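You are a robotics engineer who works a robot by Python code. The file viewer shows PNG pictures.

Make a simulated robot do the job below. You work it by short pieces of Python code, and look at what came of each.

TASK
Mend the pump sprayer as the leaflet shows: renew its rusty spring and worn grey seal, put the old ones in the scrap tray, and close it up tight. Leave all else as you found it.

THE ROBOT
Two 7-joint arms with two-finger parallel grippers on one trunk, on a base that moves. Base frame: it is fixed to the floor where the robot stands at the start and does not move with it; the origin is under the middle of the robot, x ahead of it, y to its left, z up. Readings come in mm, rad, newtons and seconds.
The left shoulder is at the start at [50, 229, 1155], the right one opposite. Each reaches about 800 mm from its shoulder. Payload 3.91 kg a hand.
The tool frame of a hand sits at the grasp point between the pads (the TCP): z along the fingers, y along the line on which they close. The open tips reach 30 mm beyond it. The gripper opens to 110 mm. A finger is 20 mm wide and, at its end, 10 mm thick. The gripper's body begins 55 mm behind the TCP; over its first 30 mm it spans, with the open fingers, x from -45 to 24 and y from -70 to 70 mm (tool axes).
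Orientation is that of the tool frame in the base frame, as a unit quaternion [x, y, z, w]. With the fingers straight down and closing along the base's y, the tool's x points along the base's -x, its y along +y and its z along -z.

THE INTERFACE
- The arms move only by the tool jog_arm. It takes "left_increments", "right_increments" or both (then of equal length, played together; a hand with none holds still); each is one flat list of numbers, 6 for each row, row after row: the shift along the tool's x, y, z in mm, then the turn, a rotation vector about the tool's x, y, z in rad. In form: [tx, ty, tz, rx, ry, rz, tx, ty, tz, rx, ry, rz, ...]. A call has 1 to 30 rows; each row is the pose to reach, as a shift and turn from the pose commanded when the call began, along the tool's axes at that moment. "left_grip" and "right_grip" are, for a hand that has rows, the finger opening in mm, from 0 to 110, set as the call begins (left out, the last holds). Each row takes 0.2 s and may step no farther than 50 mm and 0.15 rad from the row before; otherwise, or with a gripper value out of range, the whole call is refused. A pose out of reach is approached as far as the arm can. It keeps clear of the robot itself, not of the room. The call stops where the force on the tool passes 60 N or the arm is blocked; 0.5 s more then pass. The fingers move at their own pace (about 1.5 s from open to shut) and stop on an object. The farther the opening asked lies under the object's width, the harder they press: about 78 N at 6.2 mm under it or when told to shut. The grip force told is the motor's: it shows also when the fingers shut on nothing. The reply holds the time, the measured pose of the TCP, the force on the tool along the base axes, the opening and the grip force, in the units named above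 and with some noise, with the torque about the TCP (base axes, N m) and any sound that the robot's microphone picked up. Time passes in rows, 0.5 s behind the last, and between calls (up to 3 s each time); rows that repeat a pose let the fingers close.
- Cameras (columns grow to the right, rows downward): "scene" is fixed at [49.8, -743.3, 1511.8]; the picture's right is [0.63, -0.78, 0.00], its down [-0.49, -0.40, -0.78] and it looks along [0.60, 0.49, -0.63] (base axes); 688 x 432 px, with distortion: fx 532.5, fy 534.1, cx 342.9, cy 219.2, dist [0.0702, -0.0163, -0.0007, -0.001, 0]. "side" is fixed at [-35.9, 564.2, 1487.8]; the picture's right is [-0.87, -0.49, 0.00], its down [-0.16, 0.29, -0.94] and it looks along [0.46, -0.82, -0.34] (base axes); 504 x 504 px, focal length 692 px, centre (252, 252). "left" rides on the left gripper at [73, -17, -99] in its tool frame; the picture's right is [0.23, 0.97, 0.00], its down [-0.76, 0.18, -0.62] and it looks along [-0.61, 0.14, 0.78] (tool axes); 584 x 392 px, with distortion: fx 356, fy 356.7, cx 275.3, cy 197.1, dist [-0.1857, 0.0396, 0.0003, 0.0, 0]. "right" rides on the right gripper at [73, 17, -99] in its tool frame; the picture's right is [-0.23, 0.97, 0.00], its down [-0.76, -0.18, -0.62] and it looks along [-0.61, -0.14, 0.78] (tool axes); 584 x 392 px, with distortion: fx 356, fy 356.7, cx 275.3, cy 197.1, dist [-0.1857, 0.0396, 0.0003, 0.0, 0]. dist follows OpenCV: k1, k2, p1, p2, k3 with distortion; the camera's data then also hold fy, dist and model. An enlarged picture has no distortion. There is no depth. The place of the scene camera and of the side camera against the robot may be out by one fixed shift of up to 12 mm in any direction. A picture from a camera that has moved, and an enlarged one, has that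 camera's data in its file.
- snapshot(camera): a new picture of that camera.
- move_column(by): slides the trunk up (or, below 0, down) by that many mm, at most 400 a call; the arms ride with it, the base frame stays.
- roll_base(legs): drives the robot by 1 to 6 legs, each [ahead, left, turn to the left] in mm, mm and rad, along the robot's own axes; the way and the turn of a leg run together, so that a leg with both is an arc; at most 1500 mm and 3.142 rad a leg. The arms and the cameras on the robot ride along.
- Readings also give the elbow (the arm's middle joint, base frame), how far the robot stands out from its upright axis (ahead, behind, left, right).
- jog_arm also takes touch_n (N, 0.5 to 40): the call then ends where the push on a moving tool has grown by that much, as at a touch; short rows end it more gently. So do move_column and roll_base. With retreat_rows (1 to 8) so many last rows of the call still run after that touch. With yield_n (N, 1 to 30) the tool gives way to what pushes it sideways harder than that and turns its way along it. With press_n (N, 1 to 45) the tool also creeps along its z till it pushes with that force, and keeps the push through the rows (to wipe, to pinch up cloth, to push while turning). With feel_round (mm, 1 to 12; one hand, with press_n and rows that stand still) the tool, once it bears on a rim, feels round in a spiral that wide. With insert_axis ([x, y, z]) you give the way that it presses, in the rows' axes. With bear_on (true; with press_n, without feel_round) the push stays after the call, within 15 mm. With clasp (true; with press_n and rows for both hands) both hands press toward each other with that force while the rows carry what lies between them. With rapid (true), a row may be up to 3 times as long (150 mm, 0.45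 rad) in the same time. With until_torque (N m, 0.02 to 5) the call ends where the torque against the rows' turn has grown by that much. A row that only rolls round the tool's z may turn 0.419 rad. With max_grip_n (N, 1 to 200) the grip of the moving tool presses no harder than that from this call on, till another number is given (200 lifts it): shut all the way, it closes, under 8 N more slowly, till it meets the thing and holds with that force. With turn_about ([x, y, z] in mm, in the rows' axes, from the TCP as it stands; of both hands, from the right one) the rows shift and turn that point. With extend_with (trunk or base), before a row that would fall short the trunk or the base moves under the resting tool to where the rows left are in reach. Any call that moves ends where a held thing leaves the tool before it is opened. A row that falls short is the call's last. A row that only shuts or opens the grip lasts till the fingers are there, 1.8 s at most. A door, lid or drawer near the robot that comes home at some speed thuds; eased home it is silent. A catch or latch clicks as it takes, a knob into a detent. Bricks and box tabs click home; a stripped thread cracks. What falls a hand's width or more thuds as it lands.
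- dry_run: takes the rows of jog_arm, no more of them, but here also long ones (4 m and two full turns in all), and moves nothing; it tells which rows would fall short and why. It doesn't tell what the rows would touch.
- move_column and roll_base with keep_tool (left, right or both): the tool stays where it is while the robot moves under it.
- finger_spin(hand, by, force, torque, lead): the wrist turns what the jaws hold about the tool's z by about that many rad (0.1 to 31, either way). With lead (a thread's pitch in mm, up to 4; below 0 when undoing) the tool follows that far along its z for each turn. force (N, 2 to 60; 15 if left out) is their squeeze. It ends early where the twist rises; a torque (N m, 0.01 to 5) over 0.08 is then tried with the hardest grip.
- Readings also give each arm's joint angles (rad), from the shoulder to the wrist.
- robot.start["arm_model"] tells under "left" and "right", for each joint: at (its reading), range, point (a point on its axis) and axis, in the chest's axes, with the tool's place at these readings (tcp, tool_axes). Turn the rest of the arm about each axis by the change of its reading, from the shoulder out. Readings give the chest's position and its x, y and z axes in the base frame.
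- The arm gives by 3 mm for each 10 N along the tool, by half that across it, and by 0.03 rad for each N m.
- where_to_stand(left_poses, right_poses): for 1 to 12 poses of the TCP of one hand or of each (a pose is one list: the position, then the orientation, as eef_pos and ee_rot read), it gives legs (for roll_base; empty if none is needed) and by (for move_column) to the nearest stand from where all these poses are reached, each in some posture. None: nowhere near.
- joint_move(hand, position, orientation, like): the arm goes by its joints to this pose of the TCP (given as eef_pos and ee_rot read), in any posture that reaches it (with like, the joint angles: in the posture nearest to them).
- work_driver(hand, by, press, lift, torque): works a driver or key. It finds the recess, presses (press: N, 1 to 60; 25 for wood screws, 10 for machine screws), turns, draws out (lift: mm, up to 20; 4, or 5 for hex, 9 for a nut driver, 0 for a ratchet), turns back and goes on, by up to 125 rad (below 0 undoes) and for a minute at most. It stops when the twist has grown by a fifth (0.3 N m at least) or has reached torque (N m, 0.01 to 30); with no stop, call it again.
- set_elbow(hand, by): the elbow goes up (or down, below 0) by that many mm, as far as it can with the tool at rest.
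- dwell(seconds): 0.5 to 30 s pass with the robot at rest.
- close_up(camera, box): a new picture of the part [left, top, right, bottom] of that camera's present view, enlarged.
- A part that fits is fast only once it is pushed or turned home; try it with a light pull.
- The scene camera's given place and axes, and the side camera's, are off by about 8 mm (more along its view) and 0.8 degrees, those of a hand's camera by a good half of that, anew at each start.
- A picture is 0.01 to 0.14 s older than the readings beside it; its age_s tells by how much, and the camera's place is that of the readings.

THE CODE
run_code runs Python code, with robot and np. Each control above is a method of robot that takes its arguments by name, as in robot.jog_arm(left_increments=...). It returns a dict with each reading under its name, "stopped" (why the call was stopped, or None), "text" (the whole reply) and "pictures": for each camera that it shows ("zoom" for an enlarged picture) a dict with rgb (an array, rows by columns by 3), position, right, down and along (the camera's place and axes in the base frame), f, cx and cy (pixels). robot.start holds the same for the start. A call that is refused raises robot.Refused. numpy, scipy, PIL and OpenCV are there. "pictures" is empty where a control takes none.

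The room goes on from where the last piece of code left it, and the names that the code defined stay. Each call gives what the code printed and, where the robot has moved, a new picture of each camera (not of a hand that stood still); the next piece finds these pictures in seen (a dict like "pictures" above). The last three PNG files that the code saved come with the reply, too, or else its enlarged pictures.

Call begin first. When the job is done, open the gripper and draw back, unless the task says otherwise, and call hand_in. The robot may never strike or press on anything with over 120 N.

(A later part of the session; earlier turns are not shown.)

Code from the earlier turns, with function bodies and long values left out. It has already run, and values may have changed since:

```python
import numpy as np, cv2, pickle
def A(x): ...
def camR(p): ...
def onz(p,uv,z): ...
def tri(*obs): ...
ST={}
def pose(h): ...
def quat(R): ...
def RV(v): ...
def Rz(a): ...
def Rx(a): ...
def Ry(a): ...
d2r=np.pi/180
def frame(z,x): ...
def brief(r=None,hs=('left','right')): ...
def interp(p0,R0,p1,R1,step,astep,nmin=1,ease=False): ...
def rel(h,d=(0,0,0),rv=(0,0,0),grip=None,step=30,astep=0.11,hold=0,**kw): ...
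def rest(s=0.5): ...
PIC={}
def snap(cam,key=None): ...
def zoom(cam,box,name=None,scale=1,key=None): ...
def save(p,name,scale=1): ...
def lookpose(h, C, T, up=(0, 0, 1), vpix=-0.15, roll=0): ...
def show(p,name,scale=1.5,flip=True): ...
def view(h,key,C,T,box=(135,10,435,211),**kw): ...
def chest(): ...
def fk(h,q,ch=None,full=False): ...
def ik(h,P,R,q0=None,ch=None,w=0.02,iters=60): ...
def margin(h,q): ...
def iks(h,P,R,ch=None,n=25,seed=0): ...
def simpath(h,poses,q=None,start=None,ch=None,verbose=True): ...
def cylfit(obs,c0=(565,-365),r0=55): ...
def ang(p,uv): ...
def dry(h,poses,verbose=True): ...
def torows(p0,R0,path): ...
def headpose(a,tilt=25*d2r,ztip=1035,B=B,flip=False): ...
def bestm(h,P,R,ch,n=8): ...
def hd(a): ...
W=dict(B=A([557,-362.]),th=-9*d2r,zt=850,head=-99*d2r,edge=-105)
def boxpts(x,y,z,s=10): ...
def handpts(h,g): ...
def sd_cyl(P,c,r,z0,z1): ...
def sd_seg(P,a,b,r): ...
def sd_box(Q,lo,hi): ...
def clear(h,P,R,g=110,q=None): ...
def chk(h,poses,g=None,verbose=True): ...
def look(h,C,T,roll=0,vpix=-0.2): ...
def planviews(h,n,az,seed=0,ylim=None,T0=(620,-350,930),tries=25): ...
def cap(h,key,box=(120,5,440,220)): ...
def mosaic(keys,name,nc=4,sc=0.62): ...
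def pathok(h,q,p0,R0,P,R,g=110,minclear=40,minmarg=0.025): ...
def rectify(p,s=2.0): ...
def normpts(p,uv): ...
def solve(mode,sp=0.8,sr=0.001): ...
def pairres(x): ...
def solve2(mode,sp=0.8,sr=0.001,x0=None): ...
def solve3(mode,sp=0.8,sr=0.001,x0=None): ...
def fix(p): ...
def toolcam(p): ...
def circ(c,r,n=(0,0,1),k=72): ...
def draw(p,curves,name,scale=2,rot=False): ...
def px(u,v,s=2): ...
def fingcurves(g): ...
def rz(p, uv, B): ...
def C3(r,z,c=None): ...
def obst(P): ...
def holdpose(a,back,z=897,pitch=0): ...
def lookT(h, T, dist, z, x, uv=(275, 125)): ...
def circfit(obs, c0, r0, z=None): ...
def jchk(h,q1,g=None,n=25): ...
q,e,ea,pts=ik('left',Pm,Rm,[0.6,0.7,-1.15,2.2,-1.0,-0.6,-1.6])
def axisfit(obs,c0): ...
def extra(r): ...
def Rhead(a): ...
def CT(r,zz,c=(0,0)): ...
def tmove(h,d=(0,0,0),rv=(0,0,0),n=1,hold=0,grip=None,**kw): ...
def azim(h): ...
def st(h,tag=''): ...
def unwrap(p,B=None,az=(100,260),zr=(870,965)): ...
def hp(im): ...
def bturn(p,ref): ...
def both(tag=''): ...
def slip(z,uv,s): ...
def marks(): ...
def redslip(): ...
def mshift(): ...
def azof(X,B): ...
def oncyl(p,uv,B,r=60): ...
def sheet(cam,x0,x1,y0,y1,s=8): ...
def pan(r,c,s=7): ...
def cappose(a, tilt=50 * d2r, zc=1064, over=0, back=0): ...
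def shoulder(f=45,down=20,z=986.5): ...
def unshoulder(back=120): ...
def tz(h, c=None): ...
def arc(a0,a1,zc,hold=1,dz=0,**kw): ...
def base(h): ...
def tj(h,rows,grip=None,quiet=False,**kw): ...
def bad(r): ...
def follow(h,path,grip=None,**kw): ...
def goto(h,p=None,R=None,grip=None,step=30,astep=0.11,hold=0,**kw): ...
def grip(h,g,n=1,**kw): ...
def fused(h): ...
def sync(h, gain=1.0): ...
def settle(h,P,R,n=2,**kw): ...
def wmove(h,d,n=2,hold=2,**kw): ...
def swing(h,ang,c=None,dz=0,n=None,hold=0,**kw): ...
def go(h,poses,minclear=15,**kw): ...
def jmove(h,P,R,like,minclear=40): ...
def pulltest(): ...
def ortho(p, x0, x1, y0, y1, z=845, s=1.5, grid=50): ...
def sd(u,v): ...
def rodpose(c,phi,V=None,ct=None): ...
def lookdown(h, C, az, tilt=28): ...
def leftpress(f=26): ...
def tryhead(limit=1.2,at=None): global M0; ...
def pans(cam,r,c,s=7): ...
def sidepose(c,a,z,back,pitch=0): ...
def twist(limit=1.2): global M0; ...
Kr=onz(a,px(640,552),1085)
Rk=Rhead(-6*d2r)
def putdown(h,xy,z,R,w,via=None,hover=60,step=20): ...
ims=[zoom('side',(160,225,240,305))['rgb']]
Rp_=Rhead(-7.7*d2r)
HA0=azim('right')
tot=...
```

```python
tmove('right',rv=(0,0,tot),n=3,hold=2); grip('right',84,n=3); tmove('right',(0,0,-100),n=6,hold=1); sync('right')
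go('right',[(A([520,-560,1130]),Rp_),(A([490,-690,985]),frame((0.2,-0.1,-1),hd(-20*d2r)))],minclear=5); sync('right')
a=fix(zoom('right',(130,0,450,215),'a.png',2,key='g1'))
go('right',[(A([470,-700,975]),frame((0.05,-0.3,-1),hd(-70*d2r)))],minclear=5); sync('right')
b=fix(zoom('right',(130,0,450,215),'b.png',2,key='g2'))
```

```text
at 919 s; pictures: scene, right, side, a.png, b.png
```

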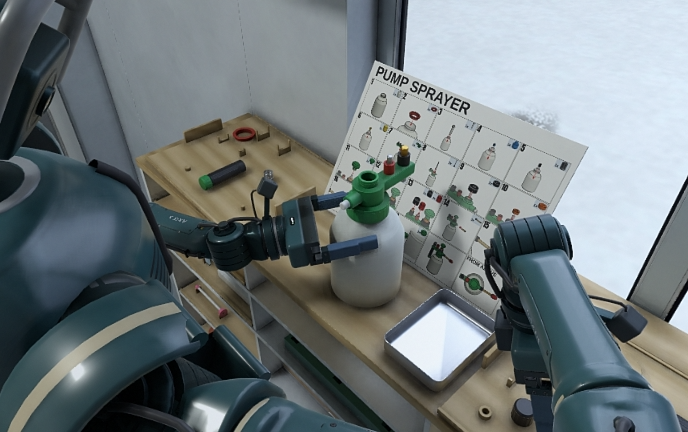

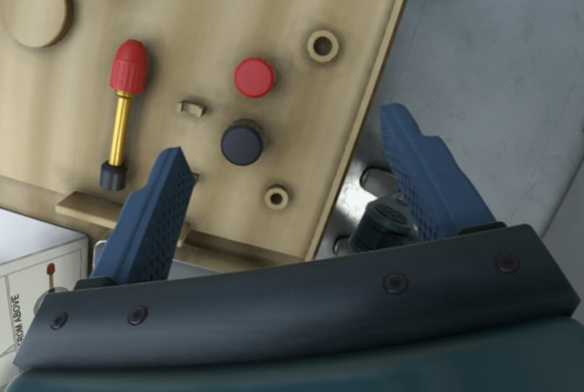

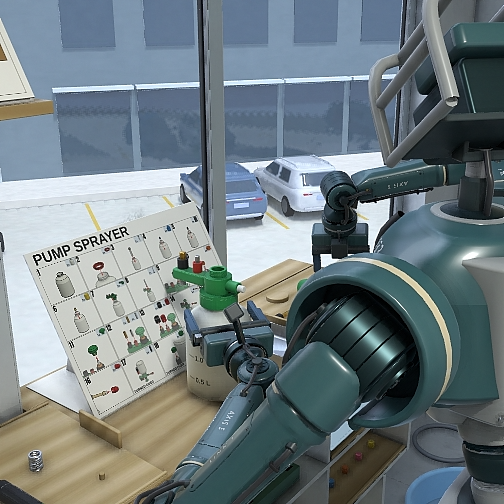

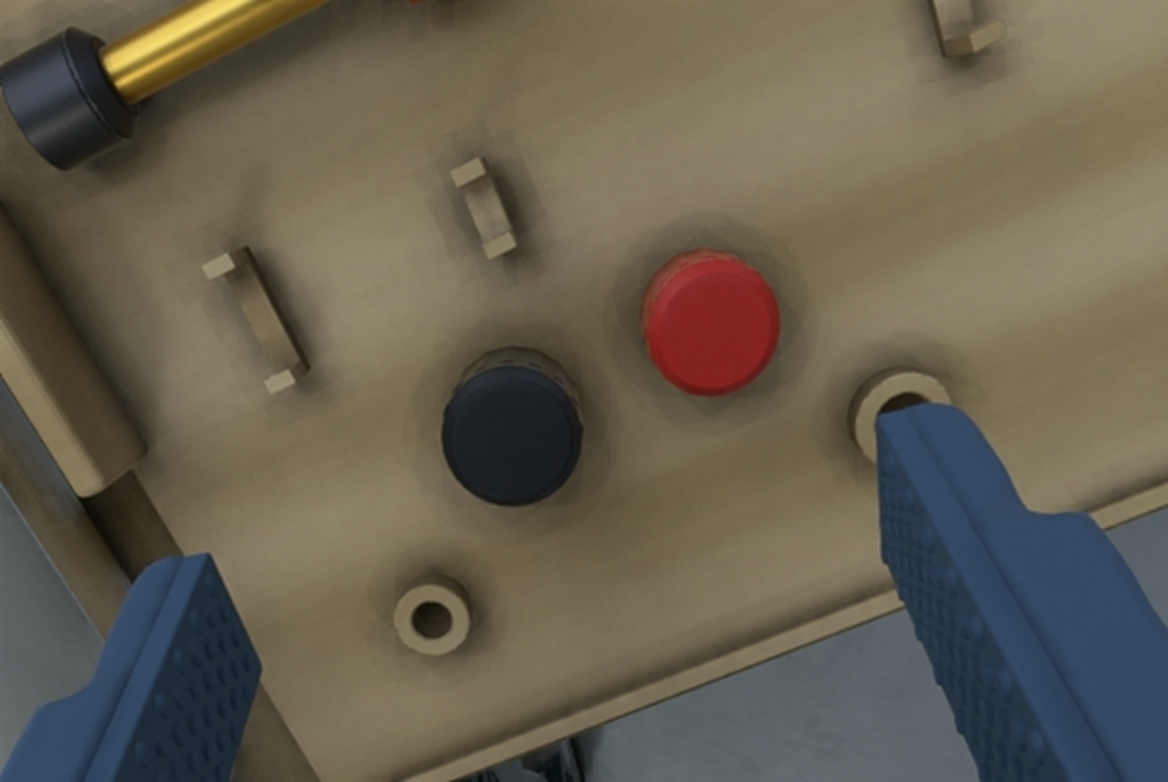

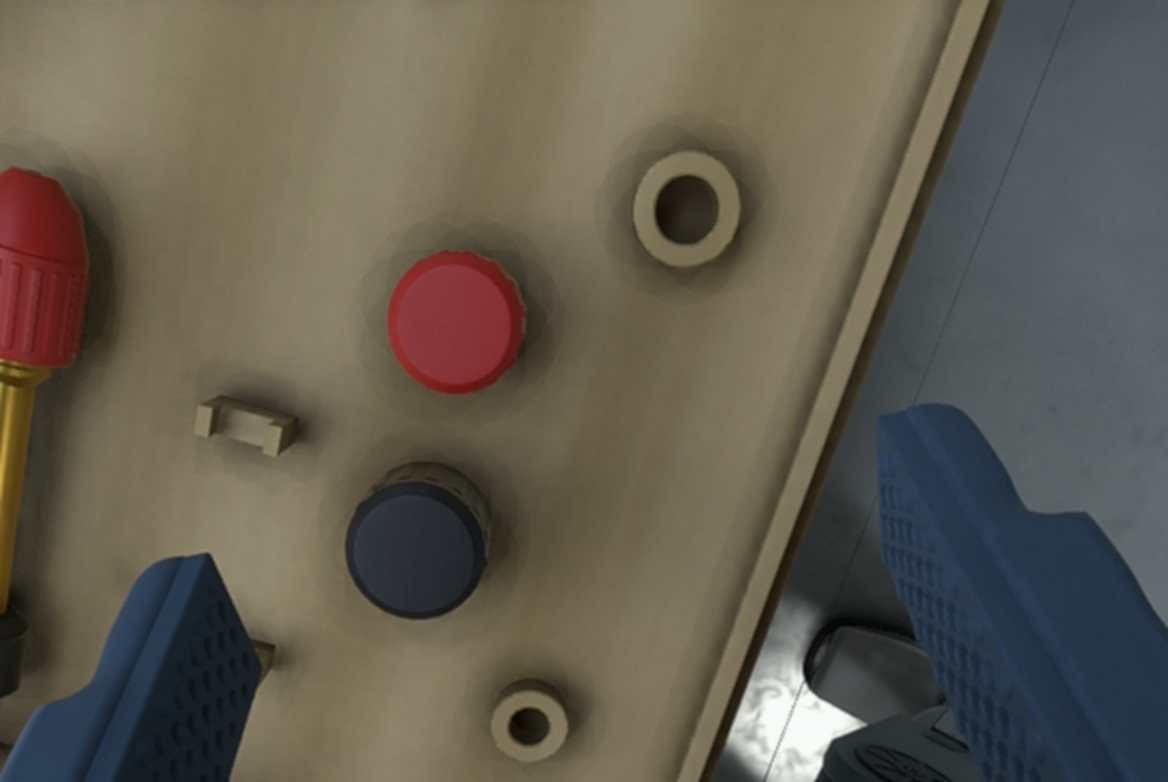

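```python
print('ring1',tri((a,px(432,620)),(b,px(529,726))),'black',tri((a,px(512,438)),(b,px(415,552))),'red',tri((a,px(714,328)),(b,px(455,323))))
print(circfit(pts(a,[(411,620),(453,620),(432,601),(432,640)]),(471,-647,853),4,z=853))
print(circfit(pts(b,[(509,726),(550,726),(529,707),(529,745)]),(471,-647,853),4,z=853))
print(circfit(pts(b,[(655,209),(719,209),(687,175),(687,244)]),(455,-760,853),6,z=853))
go('right',[(A([480,-830,975]),frame((0.05,-0.3,-1),hd(-70*d2r)))],minclear=5); sync('right')
c=fix(zoom('right',(130,0,450,215),'a.png',2,key='g3'))
s=fix(zoom('side',(165,240,225,300),'b.png',1.5,key='pins'))
```

```text
ring1 (array([ 467.51, -646.38,  856.86]), [0.2, 0.2]) black (array([ 495.24, -686.24,  872.18]), [0.4, 0.4]) red (array([ 492.23, -729.72,  870.97]), [0.4, 0.4])
Traceback (most recent call last):
  File "code102", line 3, in <module>
    print(circfit(pts(a,[(411,620),(453,620),(432,601),(432,640)]),(471,-647,853),4,z=853))
                  ~~~^^^^^^^^^^^^^^^^^^^^^^^^^^^^^^^^^^^^^^^^^^^^^
TypeError: 'list' object is not callable
at 919 s; pictures: none, as the robot has not moved
```

```python
def PTS(p,l,s=2): return [(p,px(u,v,s)) for u,v in l]
print(circfit(PTS(a,[(411,620),(453,620),(432,601),(432,640)]),(471,-647,853),4,z=854))
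print(circfit(PTS(b,[(509,726),(550,726),(529,707),(529,745)]),(471,-647,853),4,z=854))
print(circfit(PTS(b,[(655,209),(719,209),(687,175),(687,244)]),(455,-760,853),6,z=854))
go('right',[(A([480,-830,975]),frame((0.05,-0.3,-1),hd(-70*d2r)))],minclear=5); sync('right')
c=fix(zoom('right',(130,0,450,215),'a.png',2,key='g3'))
s=fix(zoom('side',(165,240,225,300),'b.png',1.5,key='pins'))
```

```text
(array([ 466.69, -645.66,    4.82]), array([ 0.01,  0.01, -0.02, -0.01]))
(array([ 467.2 , -644.95,    4.62]), array([-0., -0.,  0.,  0.]))
(array([ 451.72, -754.38,    6.05]), array([ 0.03,  0.03, -0.03, -0.03]))
at 921 s; pictures: scene, right, side, a.png, b.png
```

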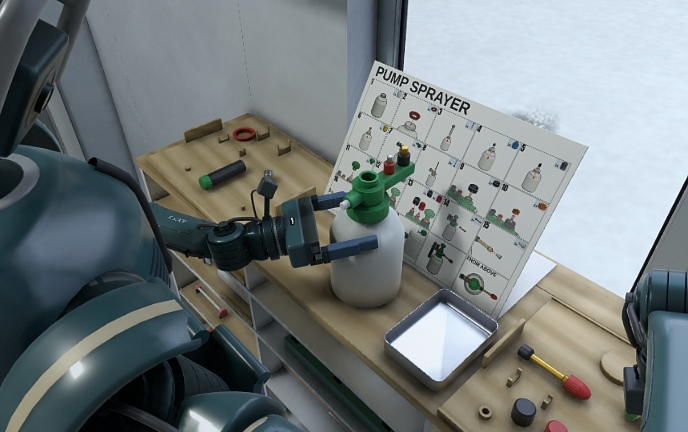

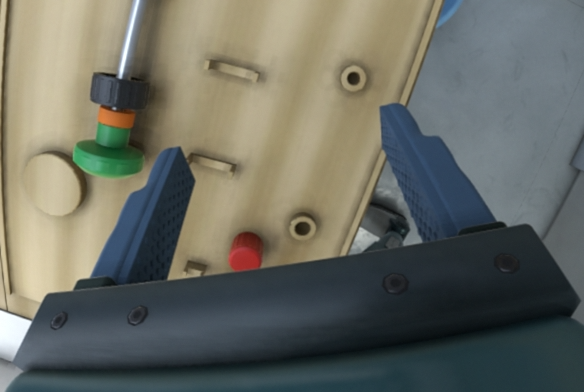

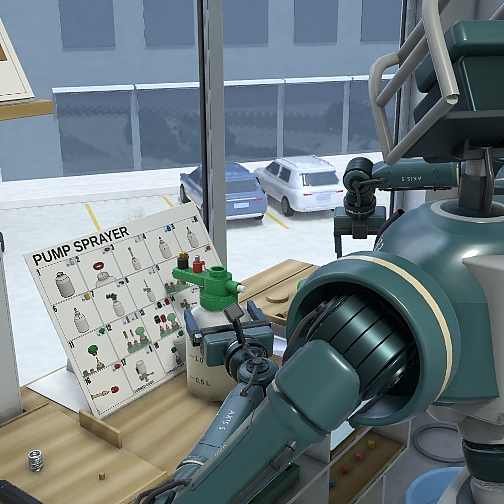

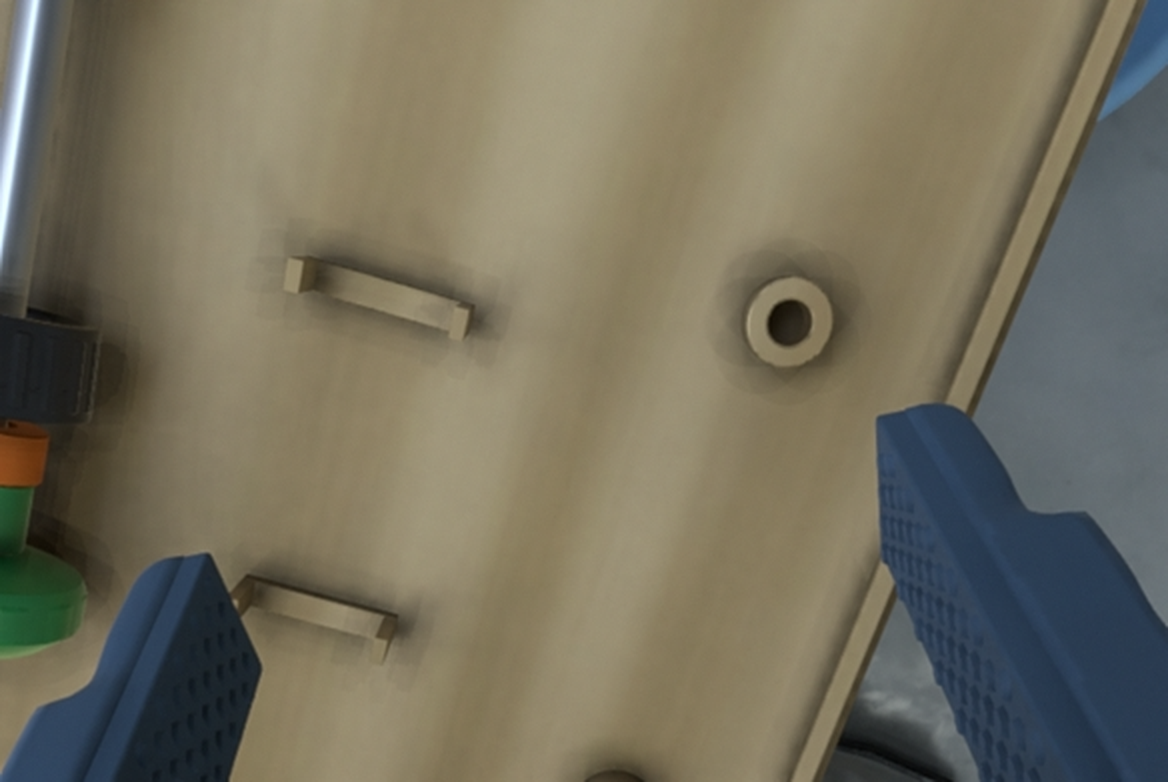

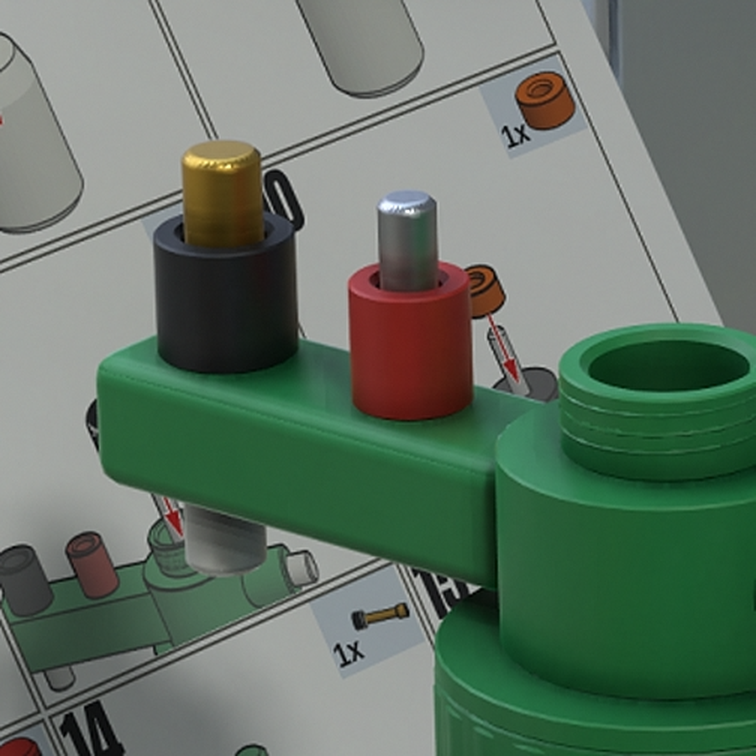

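```python
RING1=A([467.0,-645.4]); RING2=A([451.7,-754.5])
go('right',[(A([510,-650,1080]),Rp_),(A([600,-460,1160]),Rk),(A([645,-378,1140]),Rk)],grip=36,minclear=5); settle('right',A([645,-378,1135]),Rk,n=1)
a=fix(zoom('right',(200,80,380,201),'a.png',2,key='pin1')); s=fix(zoom('side',(165,240,225,300),'b.png',1.0,key='pins'))
```

```text
at 928 s; pictures: scene, right, side, a.png, b.png
```

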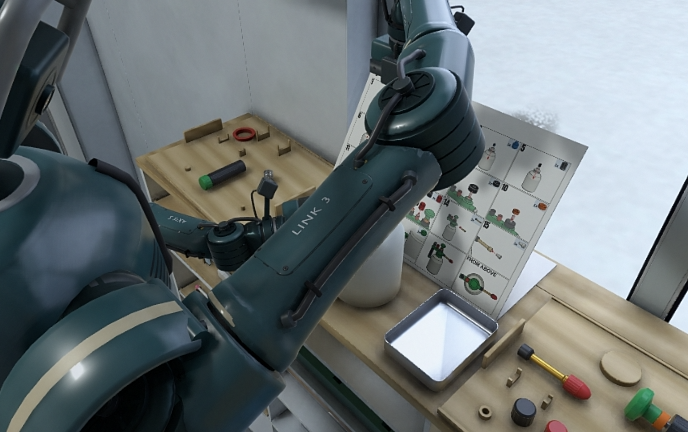

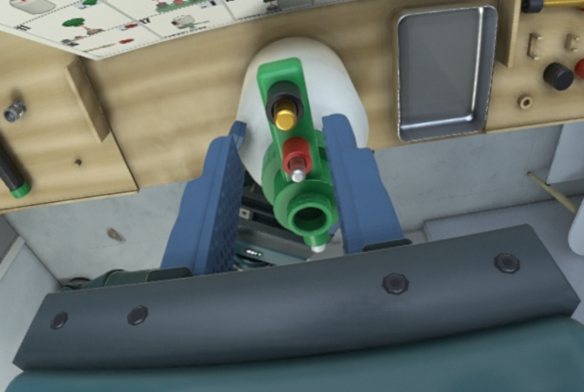

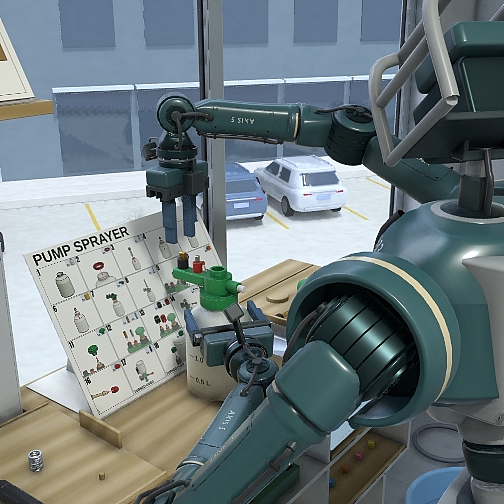

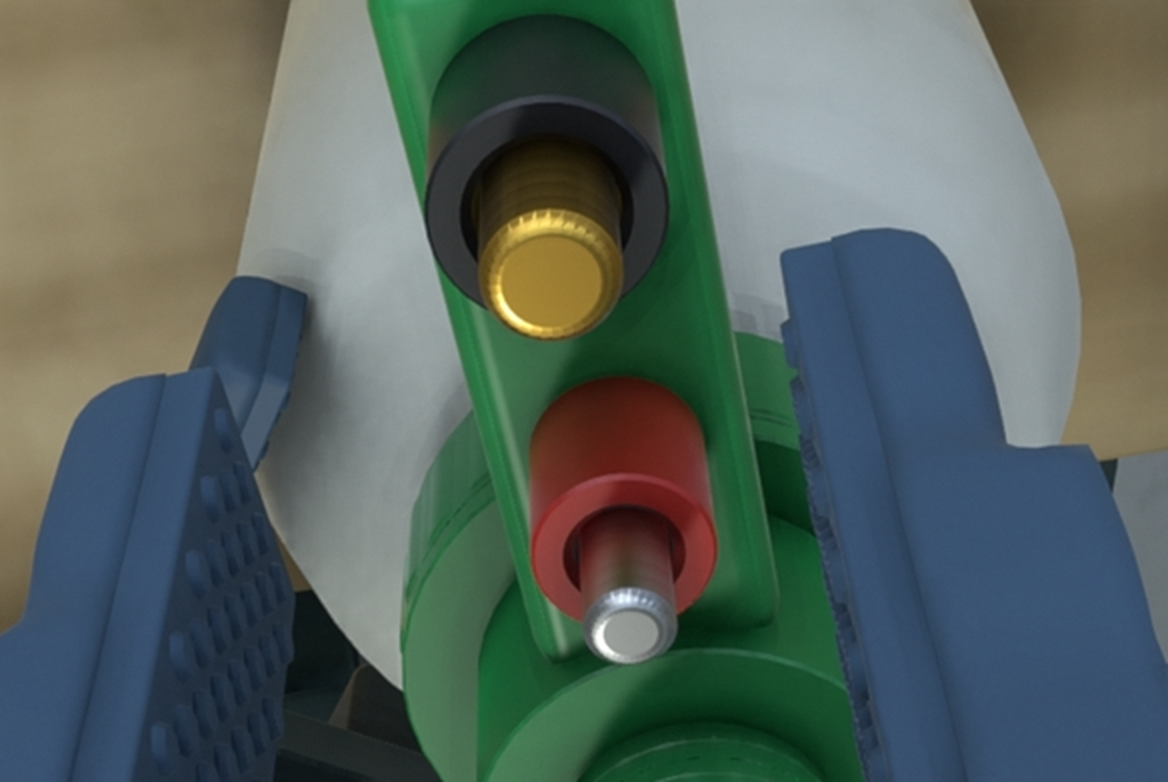

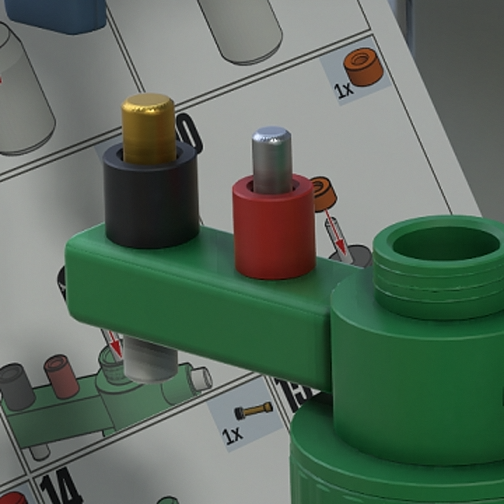

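```python
import glob, inspect
print(list(PIC.keys()))
print(sorted(glob.glob('*.png')))
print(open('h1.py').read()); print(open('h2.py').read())
save(PIC['pin1']['rgb'],'pin1.png',1.5) if False else None
```

```text
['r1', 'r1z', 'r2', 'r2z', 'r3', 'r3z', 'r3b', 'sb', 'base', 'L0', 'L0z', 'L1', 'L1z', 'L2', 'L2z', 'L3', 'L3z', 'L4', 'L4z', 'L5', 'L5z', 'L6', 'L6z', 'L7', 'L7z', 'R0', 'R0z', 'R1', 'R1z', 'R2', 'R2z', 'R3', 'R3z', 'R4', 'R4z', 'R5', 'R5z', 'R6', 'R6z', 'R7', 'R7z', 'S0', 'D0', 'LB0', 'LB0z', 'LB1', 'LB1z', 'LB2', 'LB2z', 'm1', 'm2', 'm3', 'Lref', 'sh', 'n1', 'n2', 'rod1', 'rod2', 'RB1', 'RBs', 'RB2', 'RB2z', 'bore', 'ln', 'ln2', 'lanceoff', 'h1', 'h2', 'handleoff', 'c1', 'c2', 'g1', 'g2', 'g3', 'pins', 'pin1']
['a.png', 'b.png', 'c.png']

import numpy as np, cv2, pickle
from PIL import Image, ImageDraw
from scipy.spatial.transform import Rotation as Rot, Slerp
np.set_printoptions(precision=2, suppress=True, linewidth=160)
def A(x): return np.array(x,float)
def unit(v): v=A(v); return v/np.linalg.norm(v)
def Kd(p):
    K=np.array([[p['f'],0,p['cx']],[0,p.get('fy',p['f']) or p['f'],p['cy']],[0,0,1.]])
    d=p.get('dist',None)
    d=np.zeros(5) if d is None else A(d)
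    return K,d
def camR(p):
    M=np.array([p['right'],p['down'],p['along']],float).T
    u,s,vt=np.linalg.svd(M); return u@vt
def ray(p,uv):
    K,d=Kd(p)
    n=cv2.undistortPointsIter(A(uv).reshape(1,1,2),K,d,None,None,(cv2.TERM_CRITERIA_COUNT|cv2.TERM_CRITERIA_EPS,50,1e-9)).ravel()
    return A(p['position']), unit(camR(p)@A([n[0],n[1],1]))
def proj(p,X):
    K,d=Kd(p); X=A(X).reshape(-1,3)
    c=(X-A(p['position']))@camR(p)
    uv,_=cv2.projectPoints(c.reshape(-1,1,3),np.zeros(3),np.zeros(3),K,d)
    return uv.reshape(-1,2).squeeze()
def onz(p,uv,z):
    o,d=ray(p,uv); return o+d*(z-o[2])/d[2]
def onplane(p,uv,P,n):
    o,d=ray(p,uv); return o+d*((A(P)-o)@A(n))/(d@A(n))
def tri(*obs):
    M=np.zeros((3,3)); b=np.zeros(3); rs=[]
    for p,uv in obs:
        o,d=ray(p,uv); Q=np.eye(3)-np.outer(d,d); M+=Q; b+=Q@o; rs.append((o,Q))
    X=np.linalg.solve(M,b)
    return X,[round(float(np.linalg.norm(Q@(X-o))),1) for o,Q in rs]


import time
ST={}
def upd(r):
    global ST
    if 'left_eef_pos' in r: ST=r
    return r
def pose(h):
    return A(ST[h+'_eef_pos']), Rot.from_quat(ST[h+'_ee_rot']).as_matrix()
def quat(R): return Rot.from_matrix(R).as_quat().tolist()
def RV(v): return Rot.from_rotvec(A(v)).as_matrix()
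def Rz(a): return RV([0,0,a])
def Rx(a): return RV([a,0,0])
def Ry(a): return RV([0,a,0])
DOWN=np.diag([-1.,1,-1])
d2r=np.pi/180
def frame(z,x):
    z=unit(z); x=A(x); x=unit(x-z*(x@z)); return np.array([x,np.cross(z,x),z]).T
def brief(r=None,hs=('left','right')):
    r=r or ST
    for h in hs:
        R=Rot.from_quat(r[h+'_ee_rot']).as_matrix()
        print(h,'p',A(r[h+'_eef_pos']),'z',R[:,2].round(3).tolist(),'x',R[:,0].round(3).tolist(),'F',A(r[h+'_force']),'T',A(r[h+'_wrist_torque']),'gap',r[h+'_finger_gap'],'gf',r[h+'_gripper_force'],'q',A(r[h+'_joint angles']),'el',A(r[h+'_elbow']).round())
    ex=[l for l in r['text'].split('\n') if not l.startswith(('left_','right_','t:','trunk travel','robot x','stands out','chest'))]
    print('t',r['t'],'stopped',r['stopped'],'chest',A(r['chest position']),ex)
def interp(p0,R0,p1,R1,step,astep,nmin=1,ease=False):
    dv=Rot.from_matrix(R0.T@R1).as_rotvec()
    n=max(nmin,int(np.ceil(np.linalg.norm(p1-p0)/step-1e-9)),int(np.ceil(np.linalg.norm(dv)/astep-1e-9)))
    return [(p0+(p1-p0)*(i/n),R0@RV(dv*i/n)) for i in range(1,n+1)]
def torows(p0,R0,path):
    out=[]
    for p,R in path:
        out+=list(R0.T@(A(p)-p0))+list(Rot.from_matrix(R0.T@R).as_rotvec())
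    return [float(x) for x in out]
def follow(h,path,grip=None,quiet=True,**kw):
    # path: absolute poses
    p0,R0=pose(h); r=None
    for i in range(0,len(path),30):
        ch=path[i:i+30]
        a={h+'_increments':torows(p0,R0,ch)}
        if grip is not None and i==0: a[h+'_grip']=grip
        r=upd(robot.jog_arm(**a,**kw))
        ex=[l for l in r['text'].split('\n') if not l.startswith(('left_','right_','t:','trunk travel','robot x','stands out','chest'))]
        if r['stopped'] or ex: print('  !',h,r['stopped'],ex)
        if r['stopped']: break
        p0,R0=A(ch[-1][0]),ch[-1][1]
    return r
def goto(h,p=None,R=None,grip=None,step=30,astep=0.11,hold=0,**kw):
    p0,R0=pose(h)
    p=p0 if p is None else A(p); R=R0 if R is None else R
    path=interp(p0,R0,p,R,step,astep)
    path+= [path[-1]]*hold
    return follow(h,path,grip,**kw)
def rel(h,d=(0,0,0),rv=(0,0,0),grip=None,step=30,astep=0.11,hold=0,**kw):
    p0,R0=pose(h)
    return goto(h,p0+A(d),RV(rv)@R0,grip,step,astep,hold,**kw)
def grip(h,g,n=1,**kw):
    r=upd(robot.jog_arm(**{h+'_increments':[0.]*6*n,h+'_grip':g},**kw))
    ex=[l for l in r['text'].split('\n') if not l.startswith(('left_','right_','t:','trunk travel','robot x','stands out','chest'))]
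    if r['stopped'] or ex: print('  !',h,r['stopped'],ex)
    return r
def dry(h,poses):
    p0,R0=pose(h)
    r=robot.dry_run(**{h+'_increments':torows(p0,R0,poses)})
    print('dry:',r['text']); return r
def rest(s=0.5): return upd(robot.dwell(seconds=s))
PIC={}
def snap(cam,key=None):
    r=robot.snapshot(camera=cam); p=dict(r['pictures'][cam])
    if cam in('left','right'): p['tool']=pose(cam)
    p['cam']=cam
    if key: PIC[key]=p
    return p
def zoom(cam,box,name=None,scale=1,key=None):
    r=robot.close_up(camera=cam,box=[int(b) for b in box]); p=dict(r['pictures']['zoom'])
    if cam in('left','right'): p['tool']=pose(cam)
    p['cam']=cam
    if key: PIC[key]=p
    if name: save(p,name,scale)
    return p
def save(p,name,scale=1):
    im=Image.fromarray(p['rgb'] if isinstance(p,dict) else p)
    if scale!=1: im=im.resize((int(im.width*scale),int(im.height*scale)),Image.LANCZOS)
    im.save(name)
at 928 s; pictures: none, as the robot has not moved
```

```python
save(PIC['pin1'],'a.png',2); save(PIC['pins'],'b.png',1.5)
for k in ['r1z','r2z','r3z','r3b']: print(k,PIC[k]['rgb'].shape)
save(PIC['r3z'],'c.png',2)
a=fix(PIC['pin1']); s=fix(PIC['pins'])
print(tri((a,px(551,281)),(s,(148,102))), tri((a,px(631,633)),(s,(271,132))))
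both()
```

```text
r1z (391, 584, 3)
r2z (391, 584, 3)
r3z (391, 584, 3)
r3b (391, 584, 3)
(array([ 642.98, -380.16, 1081.47]), [0.2, 0.2]) (array([ 609.14, -376.28, 1081.9 ]), [0.3, 0.3])
 r p [ 644.7 -377.7 1135.8] az -6.4 F [ 1.3  0.  -0.3] T [-0.02  0.    0.04] gap 36.2 gf 0.0 q7 0.778
      left F [-0.2  1.2 23.6] T [-0.27 -0.28  0.04] 102.5 40.8 [ 544.  -353.2  986.2]
at 928 s; pictures: a.png, b.png, c.png
```

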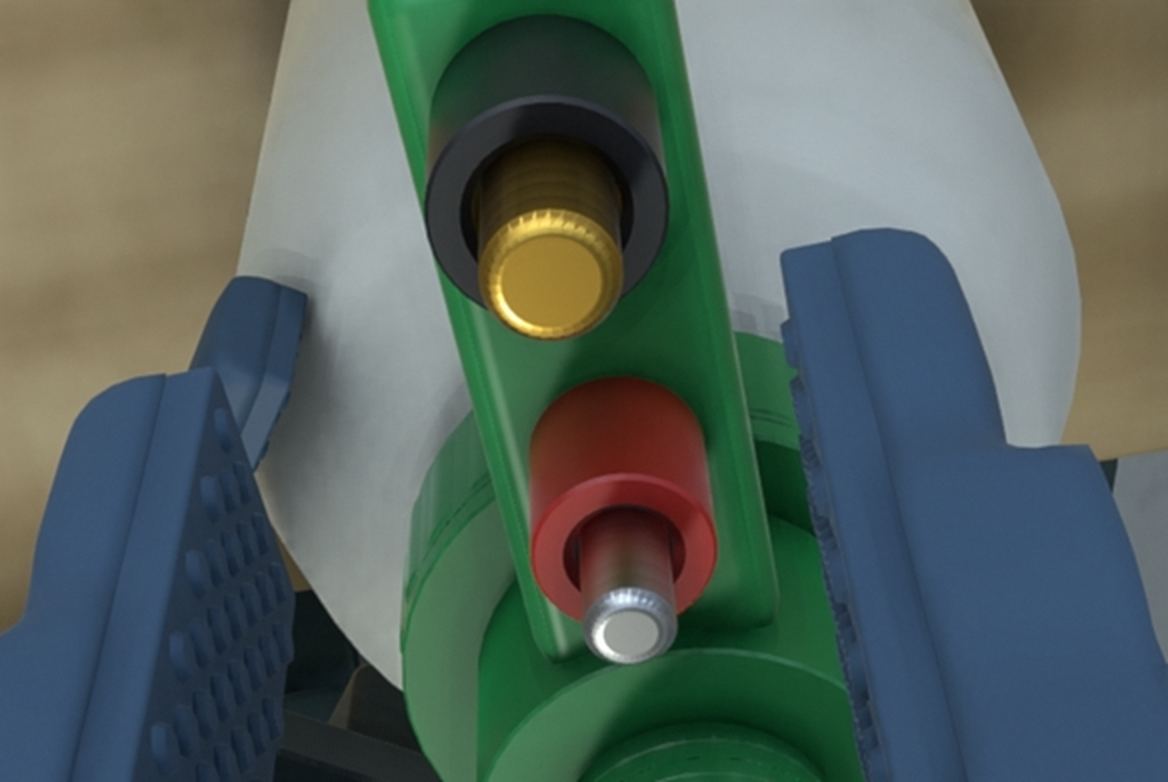

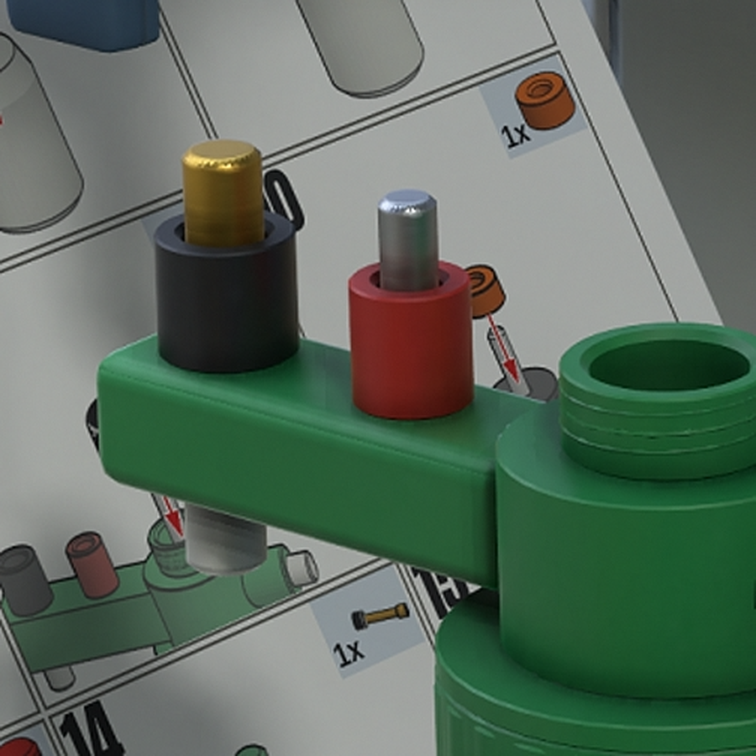

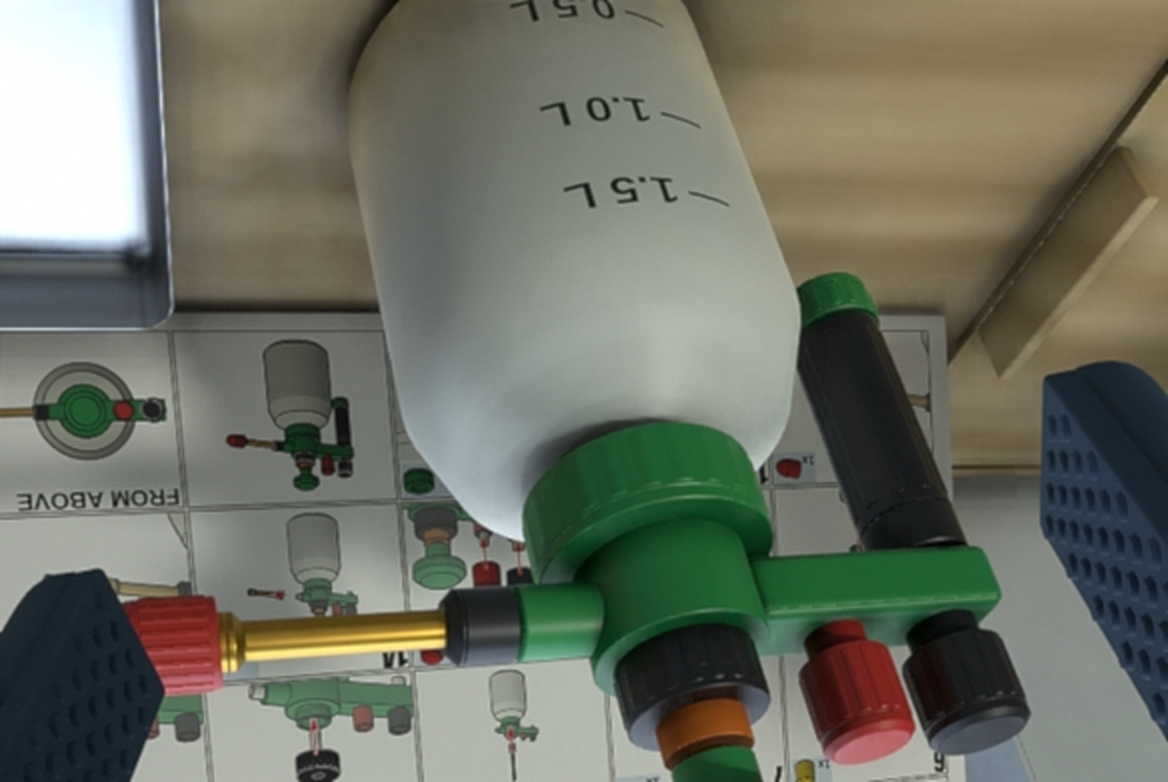

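```python
a=fix(PIC['pin1'])
for z in (1081.5,1083): print(onz(a,px(551,281),z),onz(a,px(631,633),z))
print(onz(a,px(547,207),1071),onz(a,px(624,551),1071))
print(fused('right')[0], base('right')[0])
PB=onz(a,px(551,281),1082.5)
settle('right',A([PB[0],PB[1],1120]),Rk,grip=26,step=10)
p=zoom('right',(190,100,390,234),'a.png',2,key='pin2'); print(p['rgb'].shape)
snap('right','pin2f'); save(PIC['pin2f'],'b.png',2)
```

```text
[ 642.82 -380.28 1081.5 ] [ 608.55 -376.39 1081.5 ]
[ 643.56 -380.5  1083.  ] [ 609.61 -376.64 1083.  ]
[ 644.01 -380.51 1071.  ] [ 610.06 -376.66 1071.  ]
[ 645.04 -378.47 1135.36] [ 645. -378. 1135.]
(391, 584, 3)
at 931 s; pictures: scene, right, side, a.png, b.png
```

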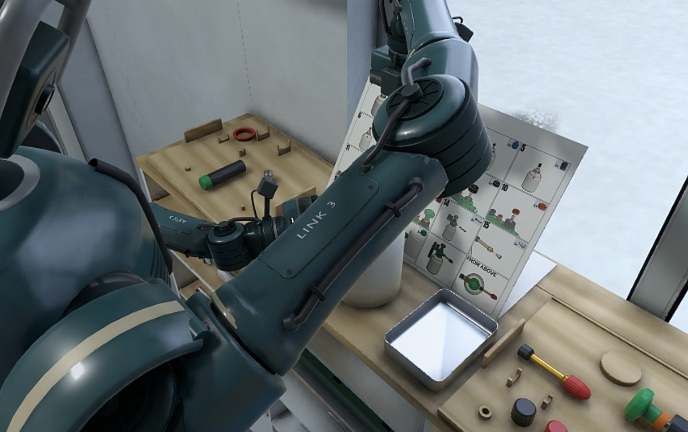

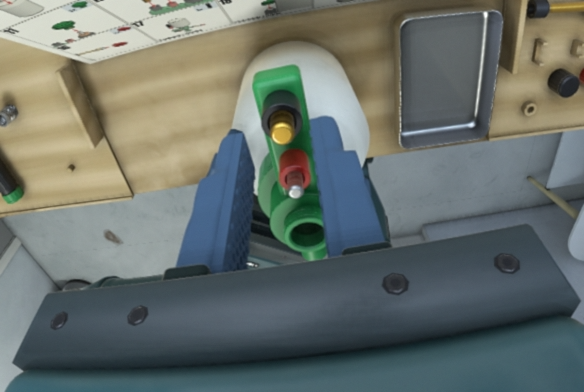

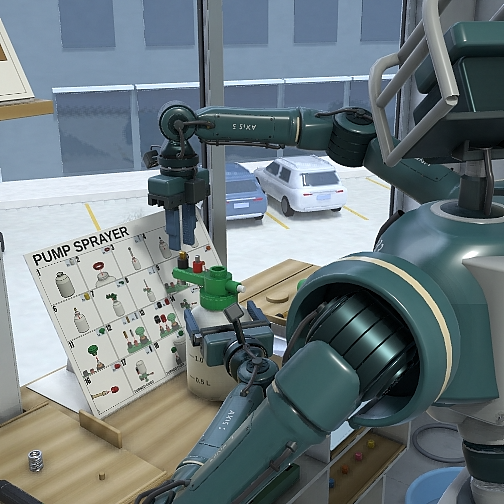

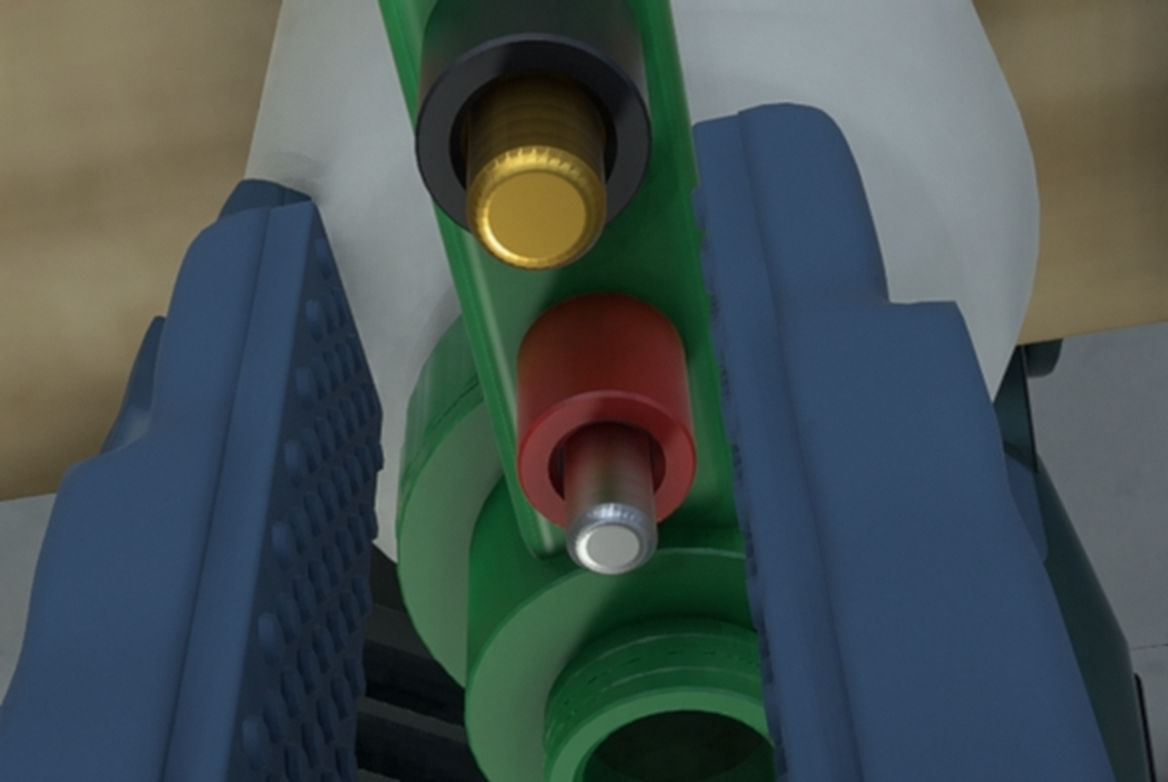

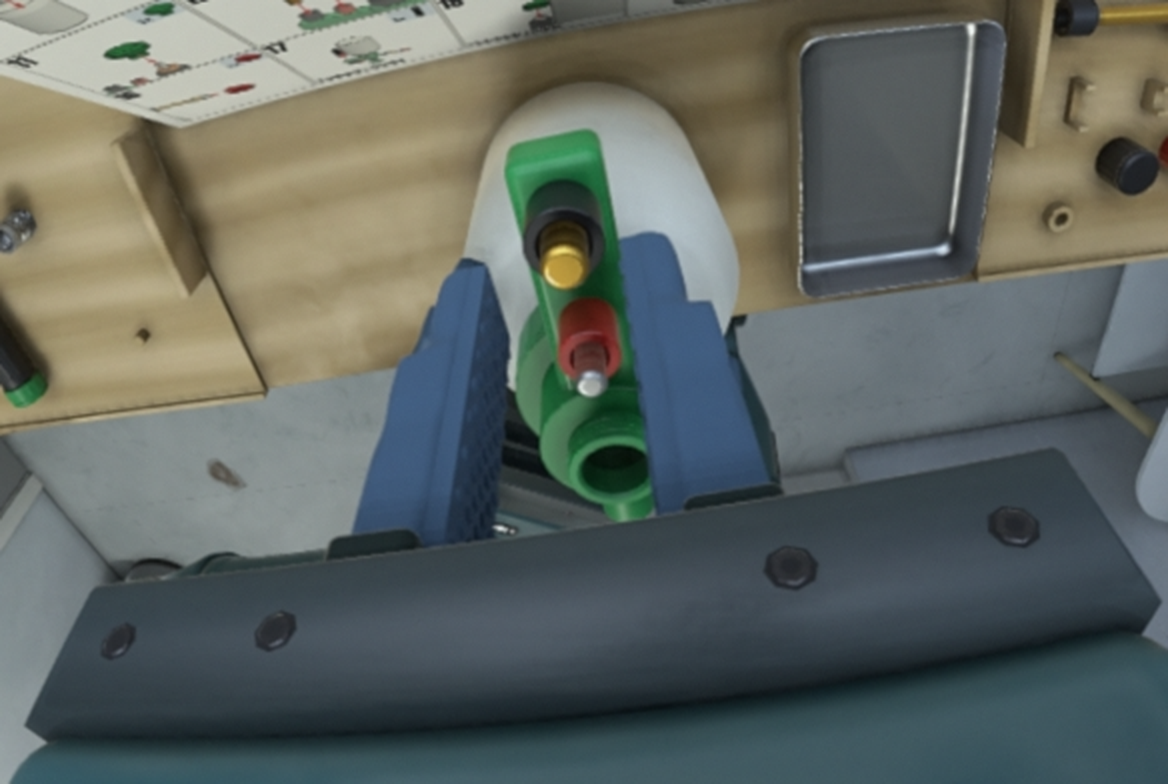

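```python
p=PIC['pin2']; t=toolcam(p); f=fix(p)
print(onz(f,px(537,214),1082.5),onz(f,px(534,143),1071), tri((f,px(537,214)),(a,px(551,286))))
print(onz(t,px(537,214),1120-1082.5),onz(t,px(534,143),1120-1071))
r=goto('right',A([PB[0],PB[1],1102.5]),Rk,step=2,touch_n=2); rest(); st('right')
zoom('right',(190,100,390,234),'a.png',2,key='pin3')
zoom('side',(150,225,230,305),'b.png',1.5)
```

```text
[ 643.56 -379.49 1082.5 ] [ 643.89 -379.45 1071.  ] (array([ 640.55, -379.09, 1077.26]), [0.5, 0.5])
[-0.04  0.82 37.5 ] [ 0.23  0.74 49.  ]
 r p [ 644.4 -378.6 1102.9] az -5.8 F [ 0.7 -0.2  0. ] T [-0.04  0.   -0.01] gap 26.4 gf 0.3 q7 0.806
at 934 s; pictures: scene, right, side, a.png, b.png
```

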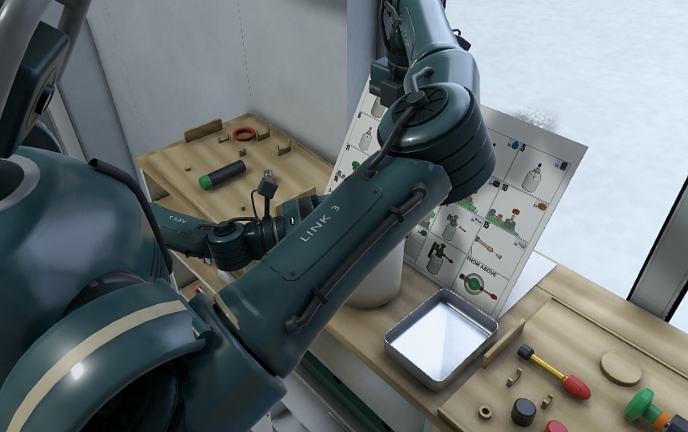

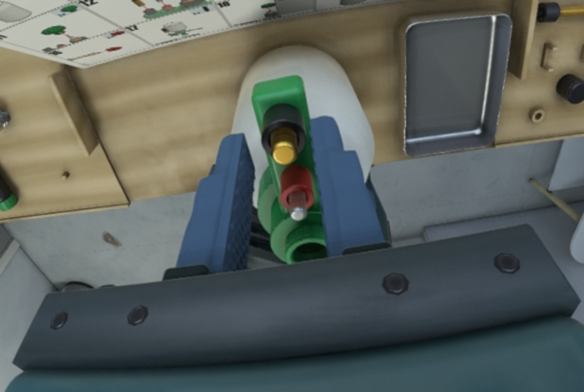

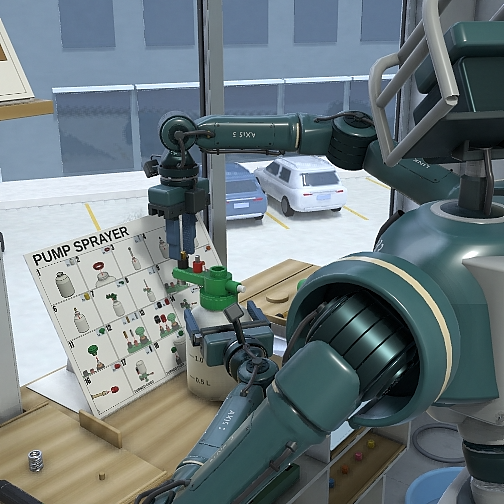

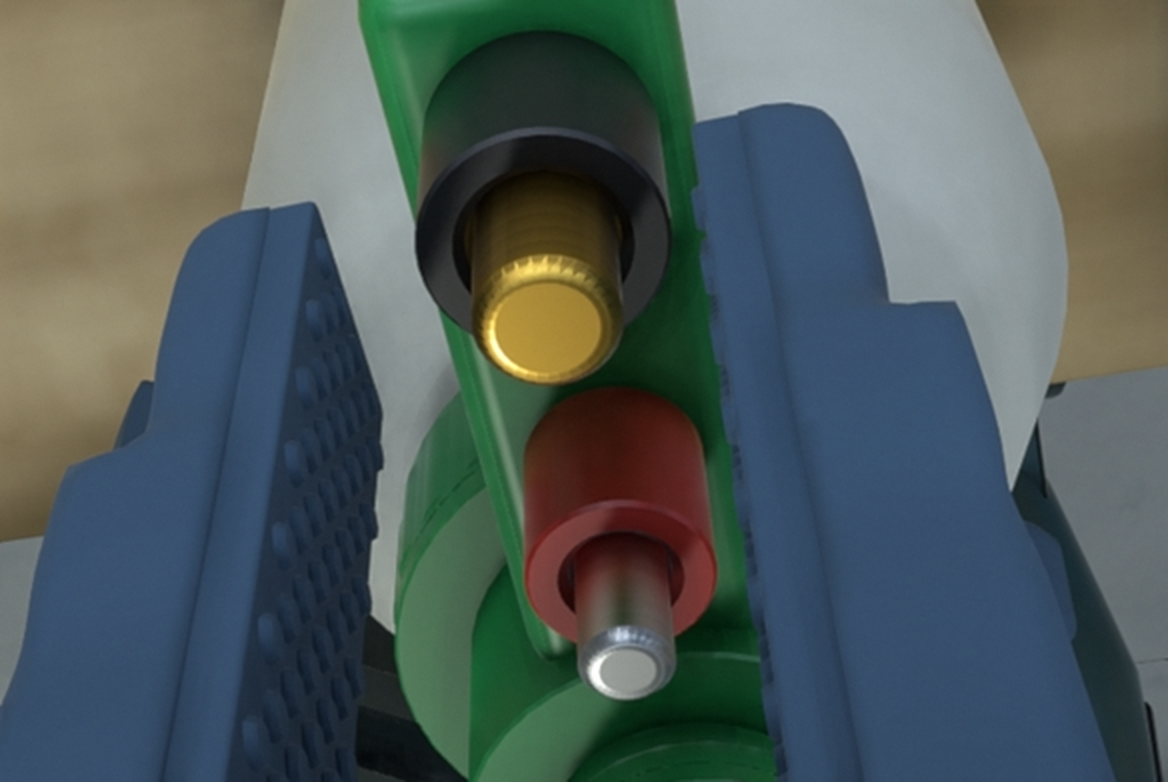

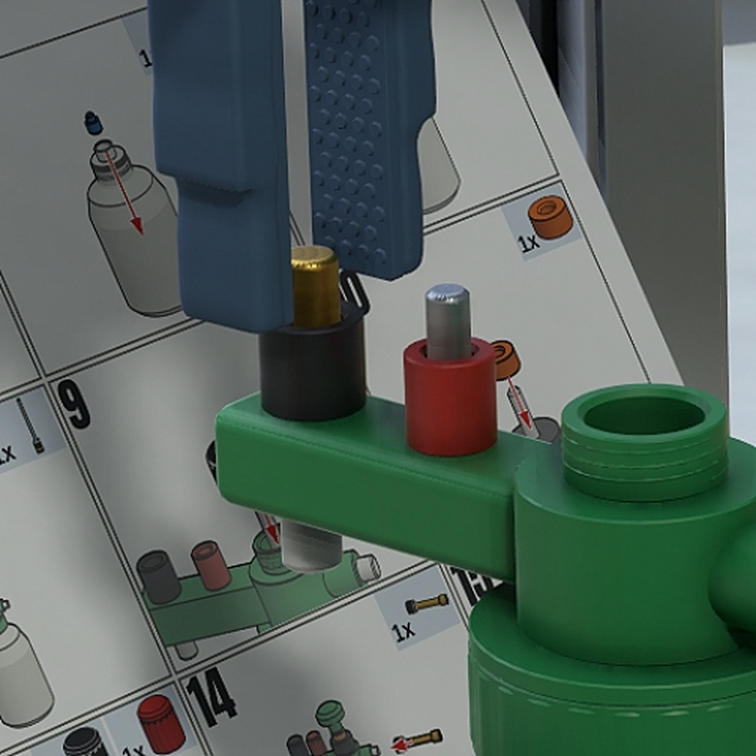

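```python
t=toolcam(PIC['pin3']); print(onz(t,px(548,328),20.4),onz(t,px(543,240),31.9))
tmove('right',(0,0.6,1.0),n=1,hold=1)
grip('right',0,n=7,max_grip_n=12); rest(); st('right')
BRASS_SEAT=fused('right'); print(BRASS_SEAT[0])
for i in range(3):
    wmove('right',(0,0,2),n=1,hold=2); st('right')
    if ST['right_force'][2]<-4: break
zoom('side',(150,225,230,305),'b.png',1.5)
```

```text
[ 0.09  1.49 20.4 ] [ 0.74  1.4  31.9 ]
 r p [ 642.6 -380.2 1103.5] az -5.8 F [0.  0.2 0.1] T [-0.02  0.   -0.01] gap 10.0 gf 30.4 q7 0.808
[ 642.62 -380.29 1103.87]
 r p [ 644.2 -380.9 1103.7] az -5.8 F [-0.3 -0.4  0. ] T [-0.04  0.01  0.01] gap 10.0 gf 30.6 q7 0.806
 r p [ 643.4 -380.9 1107.5] az -5.8 F [ 1.1  0.3 -0.2] T [-0.03 -0.04  0.  ] gap 10.0 gf 30.5 q7 0.806
 r p [ 644.3 -381.6 1109.3] az -5.8 F [ 0.8 -0.5 -0.6] T [0.03 0.   0.01] gap 10.0 gf 30.8 q7 0.801
at 939 s; pictures: scene, right, side, b.png
```

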